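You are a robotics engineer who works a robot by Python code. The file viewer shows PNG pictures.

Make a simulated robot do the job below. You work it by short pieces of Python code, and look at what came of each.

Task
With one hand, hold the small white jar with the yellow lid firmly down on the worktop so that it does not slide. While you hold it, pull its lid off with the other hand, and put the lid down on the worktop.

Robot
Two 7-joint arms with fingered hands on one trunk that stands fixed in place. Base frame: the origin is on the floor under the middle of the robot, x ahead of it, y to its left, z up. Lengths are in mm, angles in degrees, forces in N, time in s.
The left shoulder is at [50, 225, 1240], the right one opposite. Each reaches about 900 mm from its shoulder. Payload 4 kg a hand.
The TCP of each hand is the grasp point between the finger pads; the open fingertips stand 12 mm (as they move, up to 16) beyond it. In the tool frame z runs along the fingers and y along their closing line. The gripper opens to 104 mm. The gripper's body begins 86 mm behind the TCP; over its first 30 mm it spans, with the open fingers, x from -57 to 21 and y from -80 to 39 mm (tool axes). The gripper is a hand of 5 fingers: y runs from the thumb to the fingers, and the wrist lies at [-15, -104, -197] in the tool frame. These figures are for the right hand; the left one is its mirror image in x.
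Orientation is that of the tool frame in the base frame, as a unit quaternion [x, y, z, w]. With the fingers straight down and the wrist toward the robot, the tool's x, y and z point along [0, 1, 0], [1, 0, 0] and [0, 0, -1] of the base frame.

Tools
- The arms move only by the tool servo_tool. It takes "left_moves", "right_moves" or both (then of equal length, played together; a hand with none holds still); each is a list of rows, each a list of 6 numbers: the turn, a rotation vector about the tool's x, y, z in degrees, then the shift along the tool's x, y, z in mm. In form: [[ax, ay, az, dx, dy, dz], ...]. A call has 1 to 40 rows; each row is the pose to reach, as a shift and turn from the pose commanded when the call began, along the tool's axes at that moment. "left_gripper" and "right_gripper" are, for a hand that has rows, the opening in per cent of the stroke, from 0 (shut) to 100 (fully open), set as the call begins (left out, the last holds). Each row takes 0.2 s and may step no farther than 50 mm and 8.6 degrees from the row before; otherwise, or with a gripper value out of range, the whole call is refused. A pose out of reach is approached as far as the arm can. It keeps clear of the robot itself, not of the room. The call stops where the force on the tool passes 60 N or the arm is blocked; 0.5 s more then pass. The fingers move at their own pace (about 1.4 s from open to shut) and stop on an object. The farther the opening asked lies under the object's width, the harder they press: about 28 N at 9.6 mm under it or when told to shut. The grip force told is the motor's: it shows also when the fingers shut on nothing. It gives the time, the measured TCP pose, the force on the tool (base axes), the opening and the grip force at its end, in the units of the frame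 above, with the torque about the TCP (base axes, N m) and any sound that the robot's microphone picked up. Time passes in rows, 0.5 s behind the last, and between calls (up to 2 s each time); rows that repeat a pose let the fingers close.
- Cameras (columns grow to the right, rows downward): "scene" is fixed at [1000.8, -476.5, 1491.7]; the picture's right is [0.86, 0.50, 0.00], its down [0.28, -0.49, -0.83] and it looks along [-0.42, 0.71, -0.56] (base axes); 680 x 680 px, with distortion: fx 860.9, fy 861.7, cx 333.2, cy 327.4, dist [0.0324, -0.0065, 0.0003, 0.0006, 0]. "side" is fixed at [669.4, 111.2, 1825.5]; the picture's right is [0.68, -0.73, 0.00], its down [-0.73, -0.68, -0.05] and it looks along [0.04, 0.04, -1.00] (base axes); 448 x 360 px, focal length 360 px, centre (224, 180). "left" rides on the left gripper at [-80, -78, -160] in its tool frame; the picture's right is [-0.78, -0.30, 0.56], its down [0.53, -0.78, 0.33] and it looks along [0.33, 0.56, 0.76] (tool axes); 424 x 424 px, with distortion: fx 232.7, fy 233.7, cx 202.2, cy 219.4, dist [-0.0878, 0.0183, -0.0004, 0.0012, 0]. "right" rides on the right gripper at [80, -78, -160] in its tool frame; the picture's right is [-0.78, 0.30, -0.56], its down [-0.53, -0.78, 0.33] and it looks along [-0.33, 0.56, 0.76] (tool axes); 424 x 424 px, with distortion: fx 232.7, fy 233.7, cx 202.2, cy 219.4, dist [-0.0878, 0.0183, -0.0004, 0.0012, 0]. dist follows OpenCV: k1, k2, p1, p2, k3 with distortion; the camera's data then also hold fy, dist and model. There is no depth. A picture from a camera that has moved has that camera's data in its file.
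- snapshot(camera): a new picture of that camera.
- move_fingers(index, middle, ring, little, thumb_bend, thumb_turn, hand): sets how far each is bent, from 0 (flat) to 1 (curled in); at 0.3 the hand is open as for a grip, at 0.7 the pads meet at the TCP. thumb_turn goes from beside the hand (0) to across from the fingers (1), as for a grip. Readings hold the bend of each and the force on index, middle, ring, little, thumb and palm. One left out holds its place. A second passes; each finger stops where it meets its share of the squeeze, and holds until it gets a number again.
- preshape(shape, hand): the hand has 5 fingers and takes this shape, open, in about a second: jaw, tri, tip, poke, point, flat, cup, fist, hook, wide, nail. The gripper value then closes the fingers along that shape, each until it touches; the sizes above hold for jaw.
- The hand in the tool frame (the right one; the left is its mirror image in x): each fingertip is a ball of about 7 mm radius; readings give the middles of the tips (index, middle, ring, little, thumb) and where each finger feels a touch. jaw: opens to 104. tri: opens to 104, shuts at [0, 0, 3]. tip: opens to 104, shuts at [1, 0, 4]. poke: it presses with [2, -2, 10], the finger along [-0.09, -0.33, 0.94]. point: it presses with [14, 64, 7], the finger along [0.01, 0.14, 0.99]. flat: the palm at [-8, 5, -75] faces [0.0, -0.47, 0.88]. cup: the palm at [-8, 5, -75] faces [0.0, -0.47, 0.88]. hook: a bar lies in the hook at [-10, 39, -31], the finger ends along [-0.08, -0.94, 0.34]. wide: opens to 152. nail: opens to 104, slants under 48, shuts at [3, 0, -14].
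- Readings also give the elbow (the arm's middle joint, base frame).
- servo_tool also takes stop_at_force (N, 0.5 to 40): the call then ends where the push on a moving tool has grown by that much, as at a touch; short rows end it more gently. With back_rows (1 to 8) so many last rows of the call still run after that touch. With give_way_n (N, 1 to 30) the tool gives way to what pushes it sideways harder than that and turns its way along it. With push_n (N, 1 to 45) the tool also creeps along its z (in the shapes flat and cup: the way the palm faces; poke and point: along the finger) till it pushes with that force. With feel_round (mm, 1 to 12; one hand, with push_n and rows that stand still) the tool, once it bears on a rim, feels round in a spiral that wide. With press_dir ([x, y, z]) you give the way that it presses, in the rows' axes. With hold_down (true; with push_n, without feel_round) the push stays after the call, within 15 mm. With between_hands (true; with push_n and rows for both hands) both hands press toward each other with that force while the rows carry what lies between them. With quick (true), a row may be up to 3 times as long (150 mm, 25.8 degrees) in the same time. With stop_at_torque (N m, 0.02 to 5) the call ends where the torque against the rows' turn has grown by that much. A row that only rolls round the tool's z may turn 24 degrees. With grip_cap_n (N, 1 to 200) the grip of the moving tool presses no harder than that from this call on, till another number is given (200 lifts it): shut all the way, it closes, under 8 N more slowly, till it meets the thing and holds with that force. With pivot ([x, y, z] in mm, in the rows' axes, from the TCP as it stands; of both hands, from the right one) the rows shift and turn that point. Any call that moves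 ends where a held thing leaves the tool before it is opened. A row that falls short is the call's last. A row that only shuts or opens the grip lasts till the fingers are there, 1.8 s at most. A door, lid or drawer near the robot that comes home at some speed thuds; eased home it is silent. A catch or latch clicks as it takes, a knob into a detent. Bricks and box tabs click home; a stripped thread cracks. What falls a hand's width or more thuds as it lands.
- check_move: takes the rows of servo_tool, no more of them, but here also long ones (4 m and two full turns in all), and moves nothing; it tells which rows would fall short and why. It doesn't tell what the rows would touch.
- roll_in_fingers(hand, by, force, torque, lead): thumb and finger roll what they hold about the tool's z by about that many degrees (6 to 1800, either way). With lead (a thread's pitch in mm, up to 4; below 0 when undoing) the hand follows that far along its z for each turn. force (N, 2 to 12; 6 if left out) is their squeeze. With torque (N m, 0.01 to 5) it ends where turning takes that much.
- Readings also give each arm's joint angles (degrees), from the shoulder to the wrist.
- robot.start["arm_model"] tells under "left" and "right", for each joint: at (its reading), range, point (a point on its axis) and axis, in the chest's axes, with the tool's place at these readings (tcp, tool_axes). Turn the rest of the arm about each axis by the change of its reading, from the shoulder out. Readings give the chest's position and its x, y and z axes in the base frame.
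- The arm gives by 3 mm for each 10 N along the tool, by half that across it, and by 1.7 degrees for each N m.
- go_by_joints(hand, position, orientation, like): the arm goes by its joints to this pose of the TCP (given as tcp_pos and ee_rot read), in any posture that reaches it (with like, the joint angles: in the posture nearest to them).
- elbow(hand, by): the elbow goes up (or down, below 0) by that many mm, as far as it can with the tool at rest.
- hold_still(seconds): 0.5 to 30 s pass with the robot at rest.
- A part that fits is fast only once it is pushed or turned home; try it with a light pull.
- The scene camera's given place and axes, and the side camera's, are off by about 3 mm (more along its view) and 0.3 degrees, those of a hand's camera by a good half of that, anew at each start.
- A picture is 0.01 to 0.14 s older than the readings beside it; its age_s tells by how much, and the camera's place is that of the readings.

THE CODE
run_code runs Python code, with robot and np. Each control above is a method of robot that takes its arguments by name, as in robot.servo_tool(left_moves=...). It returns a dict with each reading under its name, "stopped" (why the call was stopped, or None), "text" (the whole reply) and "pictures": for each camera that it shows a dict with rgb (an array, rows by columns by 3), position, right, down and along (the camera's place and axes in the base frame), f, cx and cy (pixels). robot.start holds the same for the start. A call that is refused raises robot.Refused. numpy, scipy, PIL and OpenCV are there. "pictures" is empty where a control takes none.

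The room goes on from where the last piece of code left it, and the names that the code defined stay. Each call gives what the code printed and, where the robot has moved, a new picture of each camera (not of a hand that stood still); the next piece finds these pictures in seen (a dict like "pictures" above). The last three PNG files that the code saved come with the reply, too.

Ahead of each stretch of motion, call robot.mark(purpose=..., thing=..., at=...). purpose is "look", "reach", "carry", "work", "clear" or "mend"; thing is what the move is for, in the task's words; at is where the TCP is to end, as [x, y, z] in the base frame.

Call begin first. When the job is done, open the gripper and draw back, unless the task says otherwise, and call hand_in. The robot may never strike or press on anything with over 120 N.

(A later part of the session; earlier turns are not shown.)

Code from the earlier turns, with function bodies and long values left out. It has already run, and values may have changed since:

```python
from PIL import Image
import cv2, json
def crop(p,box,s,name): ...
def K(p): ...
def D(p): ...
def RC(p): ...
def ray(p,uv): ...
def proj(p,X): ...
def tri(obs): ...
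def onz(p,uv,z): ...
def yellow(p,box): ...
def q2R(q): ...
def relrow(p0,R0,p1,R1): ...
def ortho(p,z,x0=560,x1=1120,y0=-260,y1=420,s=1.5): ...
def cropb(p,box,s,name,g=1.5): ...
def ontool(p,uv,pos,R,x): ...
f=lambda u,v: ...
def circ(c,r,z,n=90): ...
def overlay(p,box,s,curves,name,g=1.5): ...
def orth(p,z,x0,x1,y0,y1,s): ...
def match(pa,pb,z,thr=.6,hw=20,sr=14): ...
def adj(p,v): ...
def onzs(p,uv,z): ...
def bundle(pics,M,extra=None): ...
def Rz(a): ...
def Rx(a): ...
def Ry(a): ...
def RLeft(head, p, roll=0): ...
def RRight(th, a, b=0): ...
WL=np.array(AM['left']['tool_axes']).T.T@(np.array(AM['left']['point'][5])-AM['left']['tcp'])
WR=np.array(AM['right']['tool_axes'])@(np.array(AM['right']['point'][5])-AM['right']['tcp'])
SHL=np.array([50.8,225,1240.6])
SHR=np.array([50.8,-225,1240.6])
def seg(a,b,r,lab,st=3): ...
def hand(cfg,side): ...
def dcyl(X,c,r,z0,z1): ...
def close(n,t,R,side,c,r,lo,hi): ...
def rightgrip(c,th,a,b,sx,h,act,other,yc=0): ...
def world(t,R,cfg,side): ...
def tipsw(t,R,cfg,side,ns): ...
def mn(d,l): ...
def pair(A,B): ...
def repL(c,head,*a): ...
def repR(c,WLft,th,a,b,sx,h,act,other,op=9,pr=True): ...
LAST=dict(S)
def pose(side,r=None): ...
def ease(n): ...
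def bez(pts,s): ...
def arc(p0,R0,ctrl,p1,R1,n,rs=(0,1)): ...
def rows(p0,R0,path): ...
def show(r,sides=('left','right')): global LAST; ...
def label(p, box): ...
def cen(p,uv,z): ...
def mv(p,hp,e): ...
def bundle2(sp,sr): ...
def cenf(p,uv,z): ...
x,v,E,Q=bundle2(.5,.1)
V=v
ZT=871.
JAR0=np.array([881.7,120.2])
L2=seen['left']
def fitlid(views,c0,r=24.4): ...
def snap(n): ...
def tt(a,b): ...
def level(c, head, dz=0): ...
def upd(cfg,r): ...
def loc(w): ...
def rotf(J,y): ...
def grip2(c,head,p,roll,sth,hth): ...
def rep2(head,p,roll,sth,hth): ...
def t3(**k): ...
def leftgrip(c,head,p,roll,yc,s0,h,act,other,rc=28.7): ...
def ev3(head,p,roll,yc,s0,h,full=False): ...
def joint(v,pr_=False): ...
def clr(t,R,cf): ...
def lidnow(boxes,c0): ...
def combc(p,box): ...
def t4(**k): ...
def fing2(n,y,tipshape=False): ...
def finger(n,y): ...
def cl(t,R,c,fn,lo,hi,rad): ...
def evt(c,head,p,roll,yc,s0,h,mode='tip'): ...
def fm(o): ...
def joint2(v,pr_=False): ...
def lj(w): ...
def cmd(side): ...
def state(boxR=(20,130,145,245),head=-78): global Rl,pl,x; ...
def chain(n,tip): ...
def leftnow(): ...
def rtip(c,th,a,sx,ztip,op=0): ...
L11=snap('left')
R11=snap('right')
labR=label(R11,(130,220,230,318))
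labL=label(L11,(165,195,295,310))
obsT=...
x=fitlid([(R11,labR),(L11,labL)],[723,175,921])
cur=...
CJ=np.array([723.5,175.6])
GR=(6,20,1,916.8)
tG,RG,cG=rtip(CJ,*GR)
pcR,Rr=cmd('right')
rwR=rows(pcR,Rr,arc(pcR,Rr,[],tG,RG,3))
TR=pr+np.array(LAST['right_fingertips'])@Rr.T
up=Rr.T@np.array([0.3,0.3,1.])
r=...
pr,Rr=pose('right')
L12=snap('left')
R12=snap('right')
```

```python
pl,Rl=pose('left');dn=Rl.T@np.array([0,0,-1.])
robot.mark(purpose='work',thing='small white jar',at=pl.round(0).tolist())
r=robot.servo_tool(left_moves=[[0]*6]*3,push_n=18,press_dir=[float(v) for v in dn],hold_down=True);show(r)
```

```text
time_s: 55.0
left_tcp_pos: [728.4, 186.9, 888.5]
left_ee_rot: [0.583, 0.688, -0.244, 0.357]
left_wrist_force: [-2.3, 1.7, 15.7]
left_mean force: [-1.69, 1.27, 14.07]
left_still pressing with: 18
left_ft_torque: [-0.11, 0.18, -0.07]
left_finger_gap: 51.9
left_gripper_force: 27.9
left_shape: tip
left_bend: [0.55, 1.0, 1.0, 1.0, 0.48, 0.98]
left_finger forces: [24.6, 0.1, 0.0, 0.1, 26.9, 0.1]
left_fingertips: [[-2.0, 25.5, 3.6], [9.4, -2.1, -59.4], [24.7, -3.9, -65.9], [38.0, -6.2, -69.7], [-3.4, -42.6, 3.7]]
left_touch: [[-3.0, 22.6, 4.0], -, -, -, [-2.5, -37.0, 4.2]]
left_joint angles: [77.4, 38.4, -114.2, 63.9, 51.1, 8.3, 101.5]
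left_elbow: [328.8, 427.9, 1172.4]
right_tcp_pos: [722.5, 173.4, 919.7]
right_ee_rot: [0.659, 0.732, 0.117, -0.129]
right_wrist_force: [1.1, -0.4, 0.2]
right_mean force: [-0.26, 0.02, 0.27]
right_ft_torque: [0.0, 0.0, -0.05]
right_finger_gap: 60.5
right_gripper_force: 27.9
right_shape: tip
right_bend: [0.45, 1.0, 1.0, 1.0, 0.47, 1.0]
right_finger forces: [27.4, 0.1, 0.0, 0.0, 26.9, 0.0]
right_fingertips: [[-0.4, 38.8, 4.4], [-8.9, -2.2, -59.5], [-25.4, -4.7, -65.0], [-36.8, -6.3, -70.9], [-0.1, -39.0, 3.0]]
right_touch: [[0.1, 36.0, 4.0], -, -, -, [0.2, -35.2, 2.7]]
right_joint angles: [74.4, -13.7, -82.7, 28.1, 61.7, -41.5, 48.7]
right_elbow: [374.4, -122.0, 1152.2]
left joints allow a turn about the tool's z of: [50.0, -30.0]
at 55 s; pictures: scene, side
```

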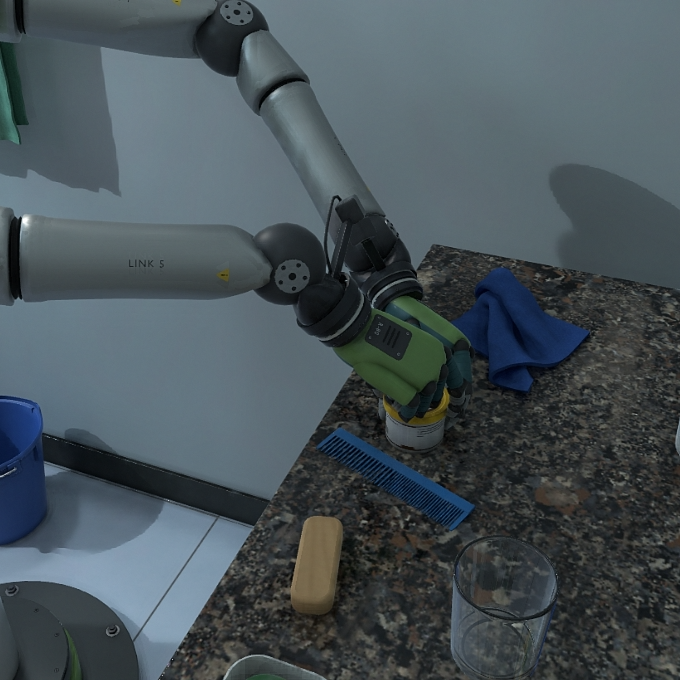

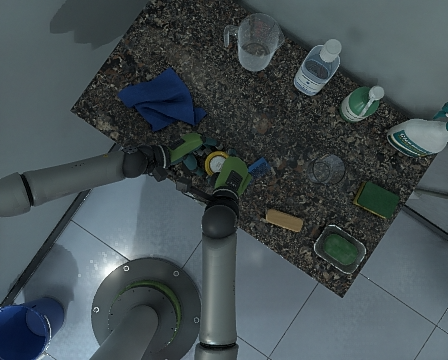

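```python
pr,Rr=pose('right');up=Rr.T@np.array([0,0,1.])
robot.mark(purpose='work',thing='yellow lid',at=(pr+[0,0,24]).round(0).tolist())
r=robot.servo_tool(right_moves=[[0,0,0]+[float(v) for v in up*d] for d in (2.5,5,7.5,10,13,16,20,24)],stop_at_force=20);show(r)
L13=snap('left');R13=snap('right')
cropb(L13,(140,120,360,350),4,'a.png',1.7);cropb(R13,(90,170,280,360),5,'b.png',1.9);cropb(snap('scene'),(350,340,500,480),6,'c.png',1.6)
```

```text
time_s: 57.1
left_tcp_pos: [727.3, 187.0, 886.2]
left_ee_rot: [0.581, 0.69, -0.245, 0.357]
left_wrist_force: [-0.3, 1.7, 15.2]
left_still pressing with: 18
left_ft_torque: [-0.13, 0.29, 0.02]
left_finger_gap: 48.6
left_gripper_force: 28.2
left_shape: tip
left_bend: [0.55, 1.0, 1.0, 1.0, 0.5, 0.99]
left_finger forces: [26.9, 0.0, 0.1, 0.0, 26.4, 0.0]
left_fingertips: [[-2.8, 25.4, 4.4], [9.4, -2.1, -59.4], [24.7, -3.9, -65.9], [38.0, -6.2, -69.7], [-1.7, -41.2, 3.3]]
left_touch: [[-4.3, 22.6, 4.5], -, -, -, [-3.0, -36.5, 3.6]]
left_joint angles: [77.1, 38.4, -113.9, 63.8, 51.2, 8.2, 101.4]
left_elbow: [328.6, 428.3, 1167.5]
right_tcp_pos: [723.6, 175.0, 945.1]
right_ee_rot: [0.659, 0.732, 0.117, -0.129]
right_wrist_force: [0.0, 0.6, -1.0]
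right_ft_torque: [-0.01, -0.01, 0.02]
right_finger_gap: 60.3
right_gripper_force: 28.2
right_shape: tip
right_bend: [0.45, 1.0, 1.0, 1.0, 0.47, 1.0]
right_finger forces: [27.1, 0.0, 0.0, 0.0, 27.1, 0.1]
right_fingertips: [[-0.4, 38.8, 4.4], [-8.9, -2.2, -59.5], [-25.4, -4.7, -65.0], [-37.1, -5.6, -70.8], [-0.9, -40.2, 3.1]]
right_touch: [[-0.6, 36.0, 4.4], -, -, -, [-1.5, -35.6, 2.3]]
right_joint angles: [76.3, -12.3, -82.0, 31.5, 61.2, -44.4, 50.3]
right_elbow: [379.2, -129.5, 1163.6]
right joints allow a turn about the tool's z of: [20.0, -20.0]
heard: pop
at 57 s; pictures: scene, right, left, side, a.png, b.png, c.png
```

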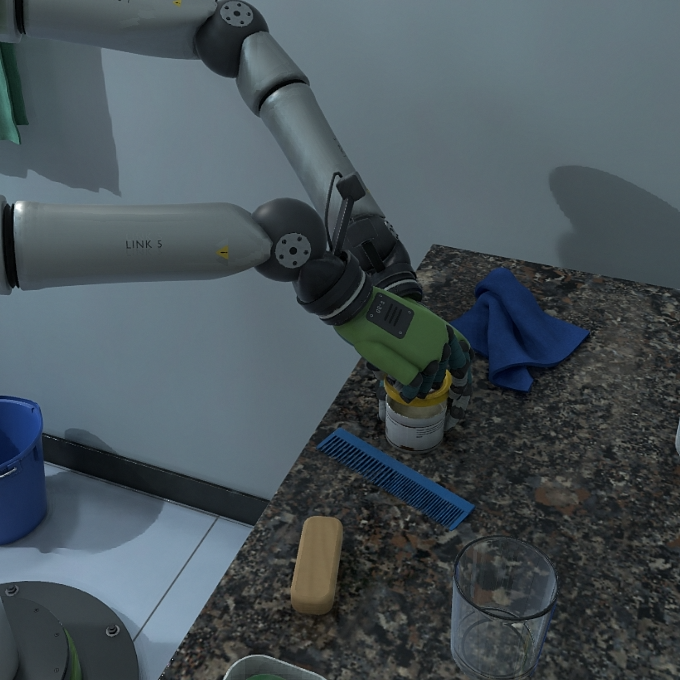

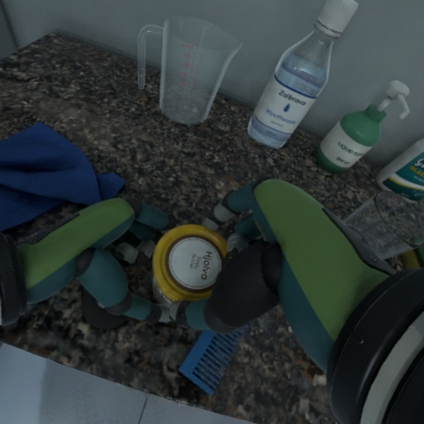

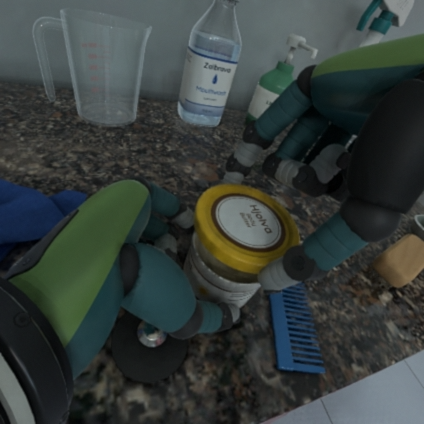

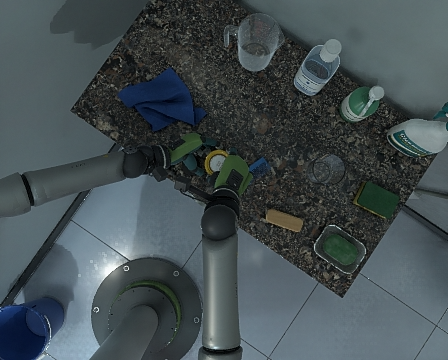

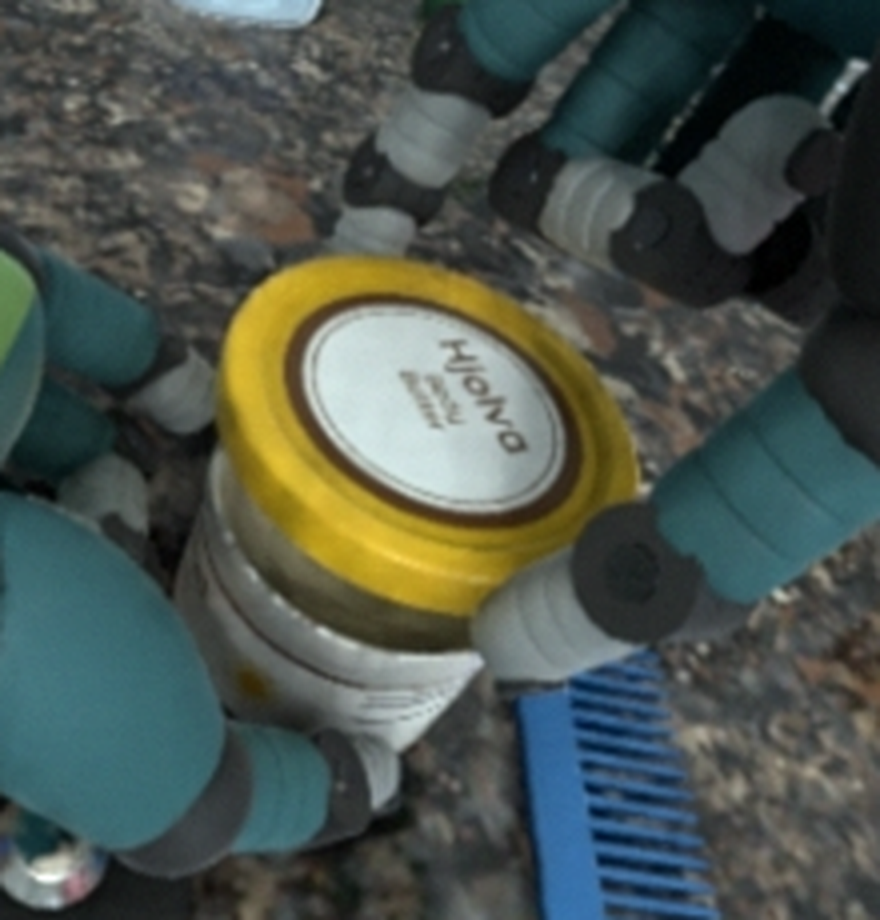

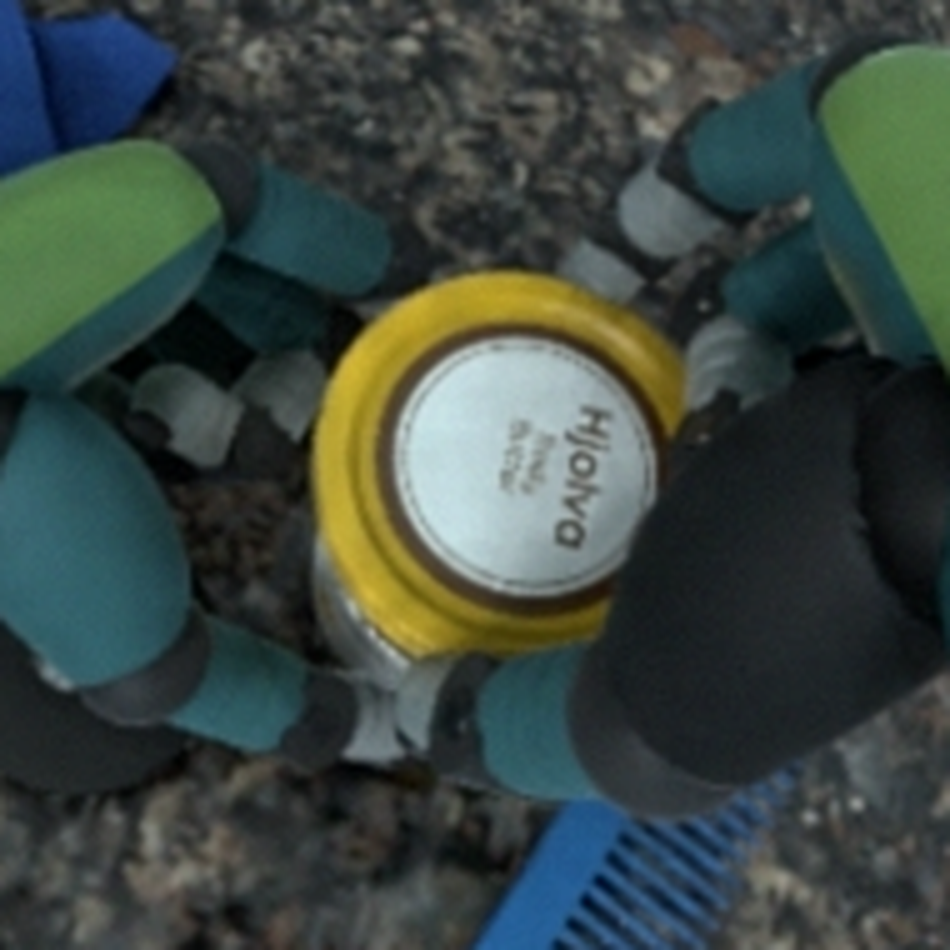

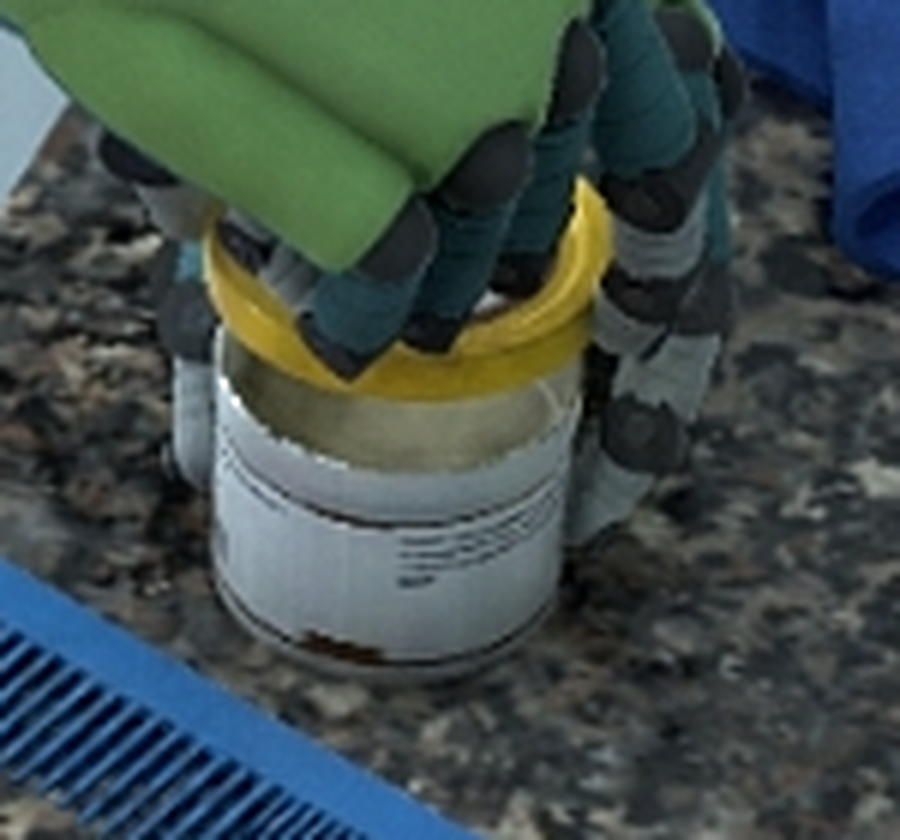

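```python
pl,Rl=pose('left');dn=Rl.T@np.array([0,0,-1.])
robot.mark(purpose='work',thing='small white jar',at=pl.round(0).tolist())
r=robot.servo_tool(left_moves=[[0]*6]*2,push_n=8,press_dir=[float(v) for v in dn],hold_down=True);show(r)
Image.fromarray(ortho(snap('scene'),ZT+2,600,820,-110,220,3)).save('a.png')
```

```text
time_s: 57.9
left_tcp_pos: [727.2, 186.2, 888.3]
left_ee_rot: [0.581, 0.691, -0.246, 0.354]
left_wrist_force: [0.8, 0.3, 8.6]
left_mean force: [0.34, 0.56, 11.3]
left_still pressing with: 8
left_ft_torque: [-0.09, 0.32, 0.01]
left_finger_gap: 48.5
left_gripper_force: 27.8
left_shape: tip
left_bend: [0.55, 1.0, 1.0, 1.0, 0.5, 0.99]
left_finger forces: [26.8, 0.1, 0.0, 0.1, 26.2, 0.1]
left_fingertips: [[-2.8, 25.4, 4.4], [9.4, -2.1, -59.4], [24.7, -3.9, -65.9], [38.0, -6.2, -69.7], [-1.1, -41.3, 3.2]]
left_touch: [[-3.1, 22.7, 4.0], -, -, -, [-0.4, -37.2, 4.4]]
left_joint angles: [77.6, 38.4, -114.4, 64.2, 51.2, 7.8, 101.7]
left_elbow: [326.3, 428.3, 1171.1]
right_tcp_pos: [724.1, 175.4, 945.4]
right_ee_rot: [0.659, 0.732, 0.115, -0.13]
right_wrist_force: [-0.4, 0.7, -0.2]
right_mean force: [0.14, -0.12, -0.66]
right_ft_torque: [0.03, 0.0, -0.01]
right_finger_gap: 60.3
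right_gripper_force: 27.7
right_shape: tip
right_bend: [0.45, 1.0, 1.0, 1.0, 0.47, 1.0]
right_finger forces: [27.1, 0.1, 0.0, 0.0, 27.0, 0.1]
right_fingertips: [[-0.4, 38.8, 4.4], [-8.9, -2.2, -59.5], [-25.4, -4.7, -65.0], [-37.1, -5.6, -70.8], [-0.9, -40.2, 3.1]]
right_touch: [[0.3, 36.4, 4.2], -, -, -, [-0.9, -34.6, 3.1]]
right_joint angles: [76.4, -12.5, -81.9, 31.2, 61.3, -44.4, 50.1]
right_elbow: [379.1, -129.7, 1162.0]
left joints allow a turn about the tool's z of: [50.0, -30.0]
at 58 s; pictures: scene, side, a.png
```

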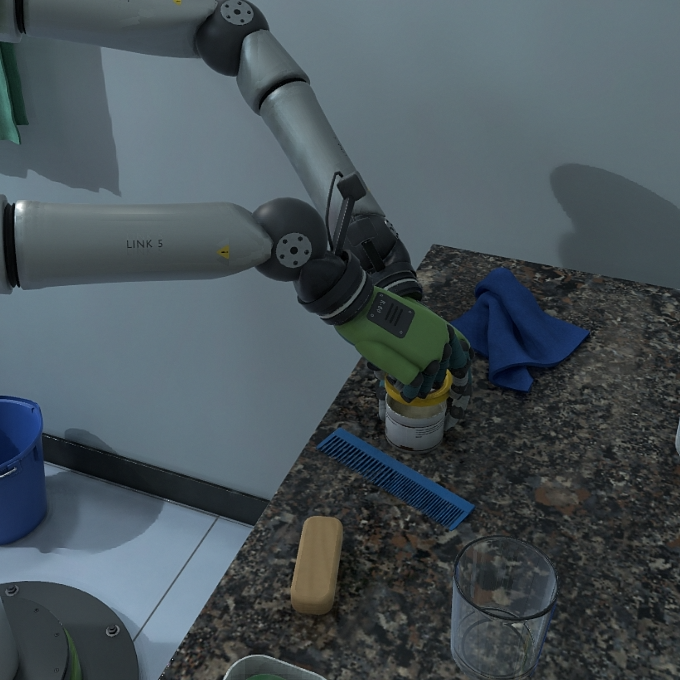

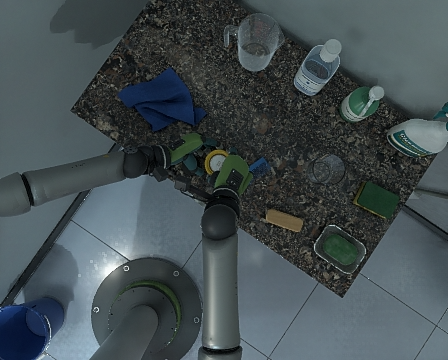

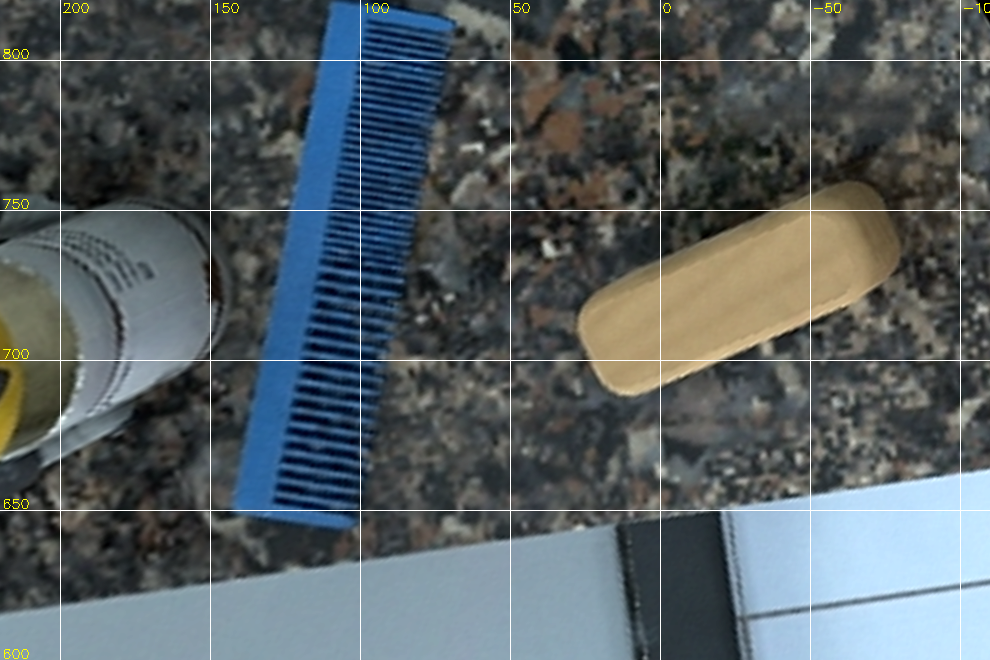

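```python
h=cv2.cvtColor(Q['side']['rgb'],cv2.COLOR_RGB2HSV);m=(h[...,0]>10)&(h[...,0]<28)&(h[...,1]>70)&(h[...,2]>85);m[:200]=0;m[240:]=0;m[:,:260]=0;m[:,310:]=0
nl,lb,st,_=cv2.connectedComponentsWithStats(m.astype(np.uint8));v_,u_=np.nonzero(lb==1+st[1:,4].argmax())
BR=cv2.boxPoints(cv2.minAreaRect(onzs(Q['side'],np.c_[u_,v_],895)[:,:2].astype(np.float32)));print(BR.round(0))
COMB=np.array([[643,104],[816,71],[823,111],[650,143]],np.float32)
def dpoly(X,poly,ztop):
    d=np.array([-cv2.pointPolygonTest(poly,(float(a),float(b)),True) for a,b in X[:,:2]]);dz=X[:,2]-ztop
    return np.where((d>0)&(dz>0),np.hypot(d,dz),np.maximum(d,dz))
def place(c,th):
    R=RRight(th,20);t=np.r_[c,878.6]-R@np.array([0,-.5,3.7]);return t,R
for c in [(688,48),(684,50),(692,50)]:
    p_=np.array([[*c,872.]]);print(c,'lid to comb',(dpoly(p_,COMB,874)-35.3).round(1),'brush',(dpoly(p_,BR,903)-35.3).round(1),'edge',round((c[0]-(646-.135*c[1]))*.99-35.3,1))
    for th in (-25,-35,-45):
        t,R=place(c,th);X,rr,l=world(t,R,rtip(CJ,*GR,8)[2],'right');print('  ',th,mn(dpoly(X,BR,904)-rr,l),mn(dpoly(X,COMB,875)-rr,l),np.linalg.norm(t+R@WR-SHR).round())
```

```text
[[698.  -9.]
 [737. -93.]
 [769. -79.]
 [731.   6.]]
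(688, 48) lid to comb [11.3] brush [20.4] edge 12.7
   -25 -3.0(ring0) 27.5(thumb2) 590.0
   -35 3.0(ring0) 19.7(thumb2) 597.0
   -45 0.2(index1) 12.5(thumb2) 608.0
(684, 50) lid to comb [10.1] brush [23.9] edge 9.0
   -25 0.8(ring0) 26.3(thumb2) 588.0
   -35 7.1(index1) 18.5(thumb2) 595.0
   -45 3.7(index1) 11.3(thumb2) 606.0
(692, 50) lid to comb [8.6] brush [20.6] edge 16.9
   -25 -2.8(ring0) 24.8(thumb2) 595.0
   -35 0.9(ring0) 17.0(thumb2) 601.0
   -45 0.4(index1) 9.9(thumb2) 612.0
at 58 s; pictures: none, as the robot has not moved
```

```python
tP,RP=place((685,50),-35);pcR,Rr=cmd('right');n=12
pathR=arc(pcR,Rr,[pcR+[-22,-75,8],tP+[0,0,70]],tP,RP,n,rs=(0,.85))
WLn=leftnow();cg=rtip(CJ,*GR)[2]
for b,B in pathR:
    A=world(b,B,cg,'right');lid=circ(b[:2],35.3,b[2]-6.5,36)
    print(b.round(0),round(pair(A,WLn)[0]),mn(dpoly(A[0],BR,904)-A[1],A[2]),'lid-jar',dcyl(lid,CJ,32.5,ZT,922).min().round(),'lid-comb',dpoly(lid,COMB,875).min().round(),'lid-brush',dpoly(lid,BR,904).min().round())
rwR=rows(pcR,Rr,pathR)
ck=robot.check_move(right_moves=rwR);print(ck['text'].split('\n')[0])
if 'every row' in ck['text']:
    robot.mark(purpose='carry',thing='yellow lid',at=tP.round(0).tolist())
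    r=robot.servo_tool(right_moves=rwR);show(r);print(tP)
    cropb(snap('right'),(90,170,300,380),4,'b.png',1.9);cropb(snap('left'),(250,200,424,424),4,'a.png',1.7);cropb(snap('scene'),(270,440,420,570),6,'c.png',1.6)
```

```text
[722. 168. 945.] 30 117.4(little0) lid-jar 16.0 lid-comb 63.0 lid-brush 132.0
[719. 158. 946.] 36 108.0(little0) lid-jar 17.0 lid-comb 64.0 lid-brush 123.0
[715. 145. 947.] 45 96.6(little0) lid-jar 18.0 lid-comb 65.0 lid-brush 110.0
[710. 129. 948.] 55 84.9(little0) lid-jar 19.0 lid-comb 66.0 lid-brush 96.0
[705. 111. 947.] 67 74.9(little0) lid-jar 19.0 lid-comb 66.0 lid-brush 81.0
[699.  92. 945.] 78 65.8(little0) lid-jar 25.0 lid-comb 63.0 lid-brush 66.0
[693.  75. 939.] 87 54.6(ring0) lid-jar 39.0 lid-comb 57.0 lid-brush 51.0
[689.  61. 927.] 89 34.9(index2) lid-jar 52.0 lid-comb 46.0 lid-brush 36.0
[686.  53. 912.] 86 21.2(index2) lid-jar 60.0 lid-comb 32.0 lid-brush 26.0
[685.  50. 899.] 82 14.1(ring0) lid-jar 64.0 lid-comb 20.0 lid-brush 23.0
[685.  49. 888.] 80 7.8(ring0) lid-jar 65.0 lid-comb 13.0 lid-brush 23.0
[685.  49. 882.] 78 6.5(ring0) lid-jar 65.0 lid-comb 11.0 lid-brush 22.0
rows 12 max step 19.5 5.5
every row is in reach
time_s: 60.7
left_tcp_pos: [727.7, 186.0, 888.6]
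left_ee_rot: [0.584, 0.689, -0.243, 0.354]
left_wrist_force: [0.2, -0.7, 5.3]
left_still pressing with: 8
left_ft_torque: [-0.05, 0.02, -0.06]
left_finger_gap: 47.4
left_gripper_force: 28.5
left_shape: tip
left_bend: [0.55, 1.0, 1.0, 1.0, 0.5, 0.99]
left_finger forces: [26.8, 0.0, 0.0, 0.0, 26.2, 0.0]
left_fingertips: [[0.3, 26.7, 2.5], [9.4, -2.1, -59.4], [24.7, -3.9, -65.9], [38.0, -6.2, -69.7], [-1.1, -41.3, 3.2]]
left_touch: [[0.2, 22.3, 4.3], -, -, -, [-0.6, -37.1, 4.2]]
left_joint angles: [77.5, 38.6, -113.9, 64.4, 51.0, 7.6, 101.1]
left_elbow: [328.4, 427.1, 1170.5]
right_tcp_pos: [684.0, 48.3, 882.4]
right_ee_rot: [0.874, 0.454, 0.155, -0.081]
right_wrist_force: [-0.1, -0.1, 0.4]
right_ft_torque: [0.01, 0.05, -0.01]
right_finger_gap: 60.3
right_gripper_force: 28.5
right_shape: tip
right_bend: [0.45, 1.0, 1.0, 1.0, 0.47, 1.0]
right_finger forces: [26.9, 0.1, 0.0, 0.0, 27.3, 0.1]
right_fingertips: [[-0.4, 38.8, 4.4], [-8.9, -2.2, -59.5], [-24.8, -4.6, -65.6], [-37.1, -5.6, -70.8], [0.0, -40.1, 3.3]]
right_touch: [[-0.5, 35.3, 3.8], -, -, -, [-0.8, -34.3, 2.9]]
right_joint angles: [71.6, 4.8, -91.8, 64.9, 32.7, -70.5, 115.1]
right_elbow: [383.3, -232.7, 1127.8]
right joints allow a turn about the tool's z of: [50.0, -140.0]
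[684.68372965  48.67659573 882.0768627 ]
at 61 s; pictures: scene, right, side, b.png, a.png, c.png
```

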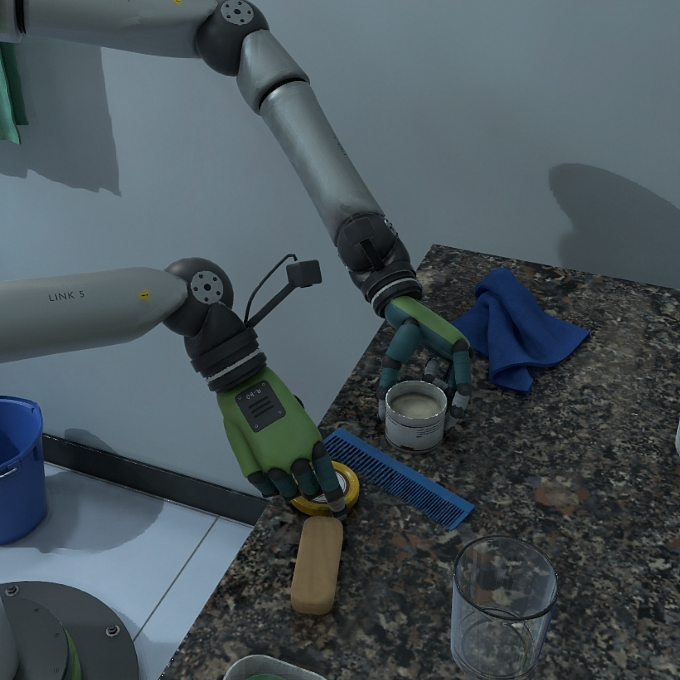

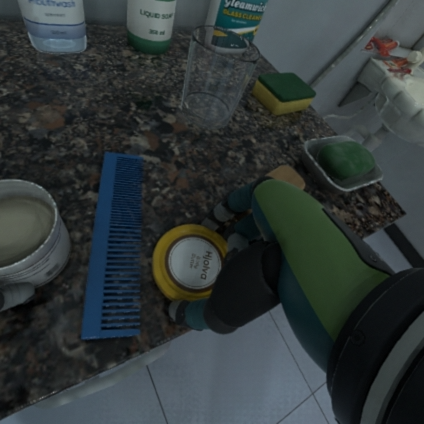

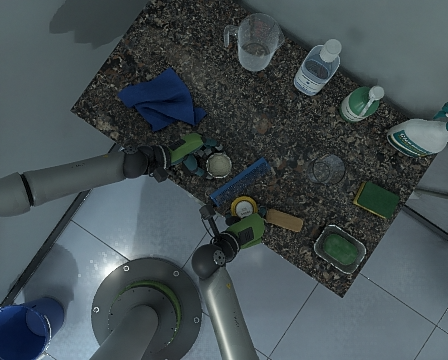

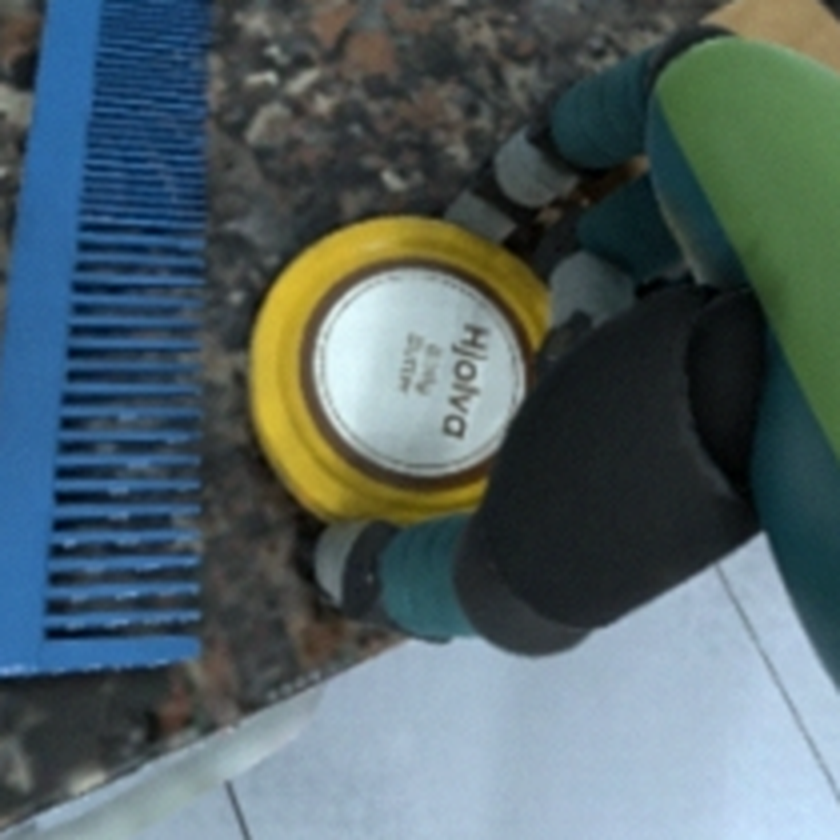

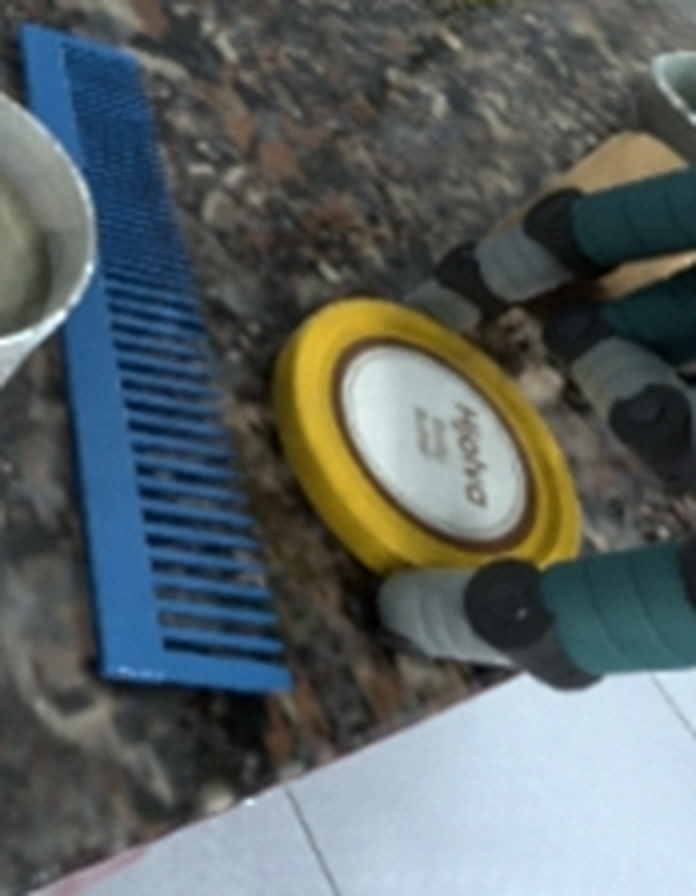

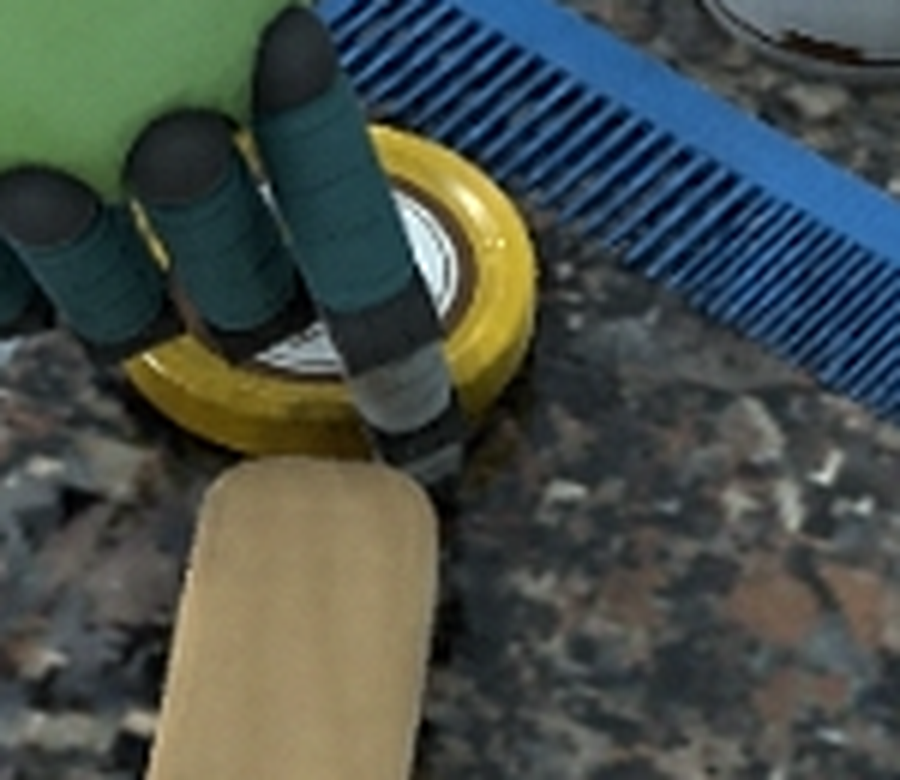

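```python
pr,Rr=pose('right');dn=Rr.T@np.array([0,0,-1.])
robot.mark(purpose='clear',thing='yellow lid',at=pr.round(0).tolist())
r=robot.servo_tool(right_moves=[[0,0,0]+[float(v) for v in dn*.8]]*3,right_gripper=77);show(r)
cropb(snap('right'),(90,170,300,380),4,'b.png',1.9);cropb(snap('left'),(250,200,424,424),4,'a.png',1.7);cropb(snap('scene'),(270,440,420,570),6,'c.png',1.6)
```

```text
time_s: 62.2
left_tcp_pos: [727.7, 186.0, 888.6]
left_ee_rot: [0.584, 0.689, -0.243, 0.354]
left_wrist_force: [1.6, -0.9, 5.3]
left_mean force: [0.78, -0.63, 6.38]
left_still pressing with: 8
left_ft_torque: [-0.03, 0.04, -0.02]
left_finger_gap: 47.4
left_gripper_force: 27.6
left_shape: tip
left_bend: [0.55, 1.0, 1.0, 1.0, 0.5, 1.0]
left_finger forces: [26.9, 0.1, 0.0, 0.0, 26.2, 0.0]
left_fingertips: [[1.2, 25.9, 2.7], [9.4, -2.1, -59.4], [24.7, -3.9, -65.9], [38.0, -6.2, -69.7], [-1.1, -41.3, 3.2]]
left_touch: [[0.2, 23.8, 4.2], -, -, -, [-0.8, -37.3, 4.0]]
left_joint angles: [77.4, 38.6, -113.7, 64.5, 51.0, 7.6, 101.0]
left_elbow: [328.4, 427.1, 1170.5]
right_tcp_pos: [683.9, 49.8, 882.4]
right_ee_rot: [0.874, 0.454, 0.155, -0.081]
right_wrist_force: [-0.7, 0.3, -0.2]
right_mean force: [0.46, 0.33, -0.25]
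right_ft_torque: [0.01, 0.01, 0.01]
right_finger_gap: 78.4
right_gripper_force: 0.2
right_shape: tip
right_bend: [0.39, 0.93, 0.96, 0.97, 0.4, 0.99]
right_finger forces: [0.0, 0.0, 0.1, 0.0, 0.1, 0.0]
right_fingertips: [[-0.1, 46.8, 3.5], [-9.0, -4.5, -47.7], [-25.2, -7.0, -55.6], [-36.6, -7.8, -63.1], [0.1, -48.1, 3.3]]
right_joint angles: [71.5, 4.7, -91.9, 64.8, 32.6, -70.4, 115.0]
right_elbow: [379.5, -230.7, 1126.7]
right joints allow a turn about the tool's z of: [50.0, -140.0]
at 62 s; pictures: scene, right, side, b.png, a.png, c.png
```

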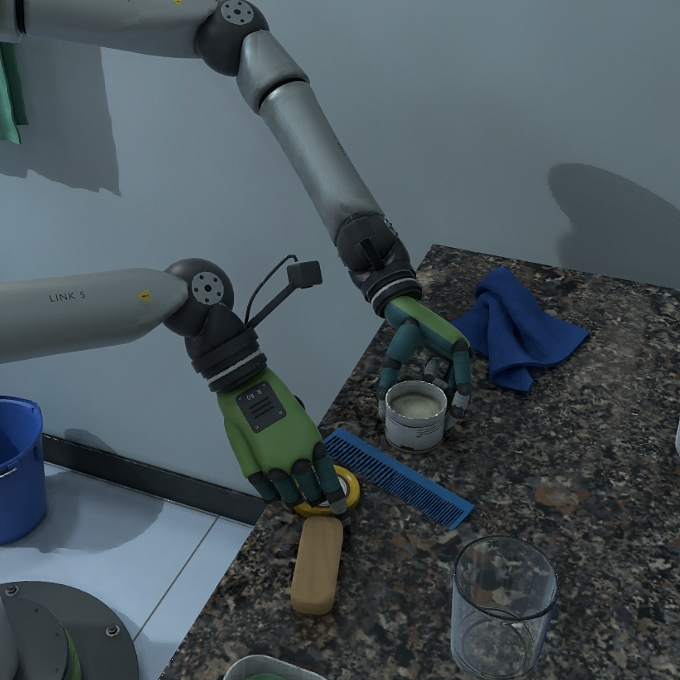

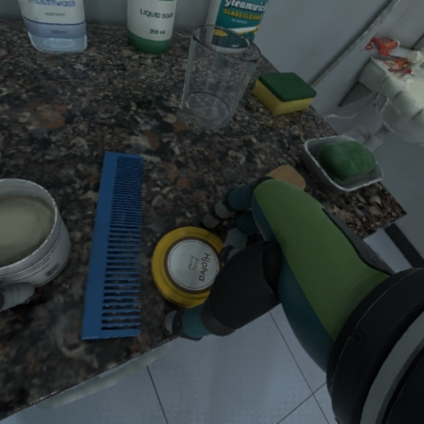

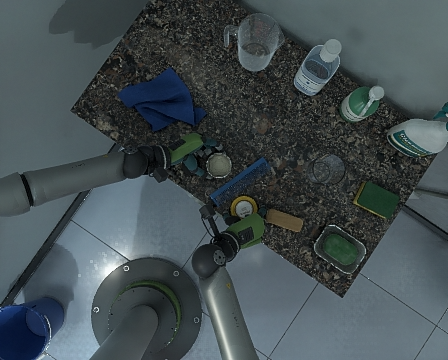

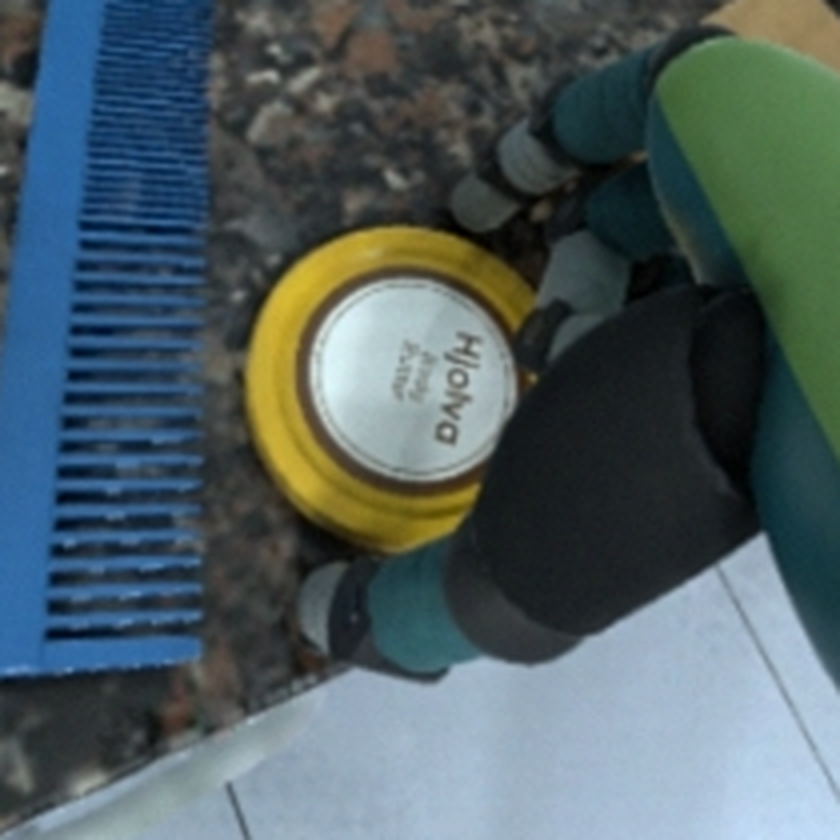

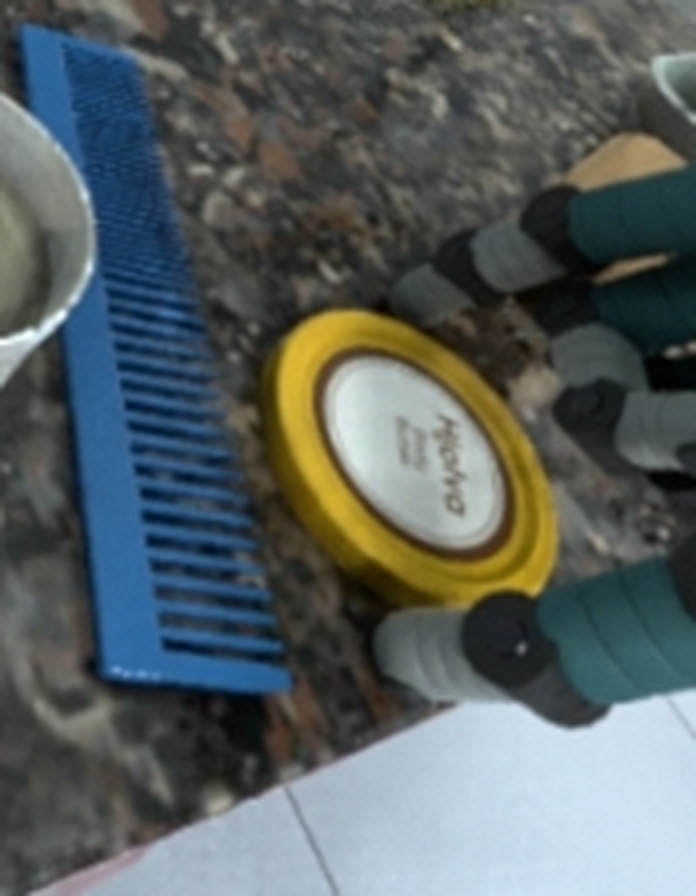

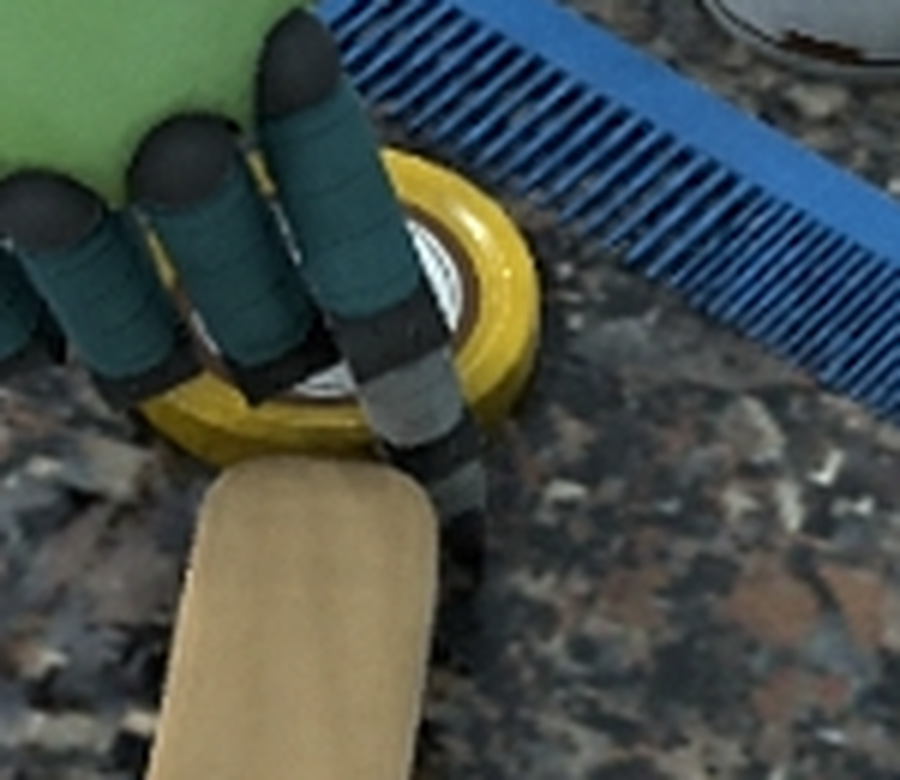

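```python
def labpatch(p,box,z):
    c=cen(p,label(p,box),z)[0];g=np.arange(-20,20,.25);X,Y=np.meshgrid(c[0]-g,c[1]-g,indexing='ij')
    uv=proj(p,np.c_[X.ravel(),Y.ravel(),np.full(X.size,z)]).reshape(*X.shape,2).astype(np.float32)
    im=cv2.remap(cv2.cvtColor(p['rgb'],cv2.COLOR_RGB2GRAY).astype(np.float32),uv[...,0],uv[...,1],cv2.INTER_CUBIC)
    return im
A0=labpatch(adj(L2,V['left']),(160,190,265,280),921.5);A1=labpatch(R11,(130,220,230,318),921.5)
yy,xx=np.mgrid[:160,:160];mk=np.hypot(xx-79.5,yy-79.5)<72
def nrm(a): a=cv2.GaussianBlur(a,(0,0),2.5)-cv2.GaussianBlur(a,(0,0),14);a=a[mk];return (a-a.mean())/a.std()
sc_=[(float((nrm(cv2.warpAffine(A0,cv2.getRotationMatrix2D((79.5,79.5),a,1),(160,160),borderMode=cv2.BORDER_REFLECT))*nrm(A1)).mean()),a) for a in range(-180,180)]
print(max(sc_));YAW=max(sc_)[1]
Image.fromarray(np.clip(np.hstack([A0/A0.max(),A1/A1.max()])*255,0,255).astype(np.uint8)).resize((960,480)).save('a.png')
pl,Rl=pose('left')
# jar axis from its open rim in the scene picture
Sp=snap('scene');CJ=np.array([723.3,175.0])
overlay(Sp,(365,360,475,470),8,[(circ(CJ,32,921),(255,0,0)),(circ(CJ,29.5,872),(0,255,0))],'b.png')
for rot in (35,41,47,53,59,65):
    w=np.r_[JAR0,0]+Rz(rot)@(pl+Rl@WL-np.r_[CJ,0]);print(rot,YAW+rot,np.linalg.norm(w-SHL).round(1))
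```

```text
(0.884983479976654, -85)
35 -50 682.3
41 -44 681.7
47 -38 683.7
53 -32 688.4
59 -26 695.7
65 -20 705.4
at 62 s; pictures: a.png, b.png
```

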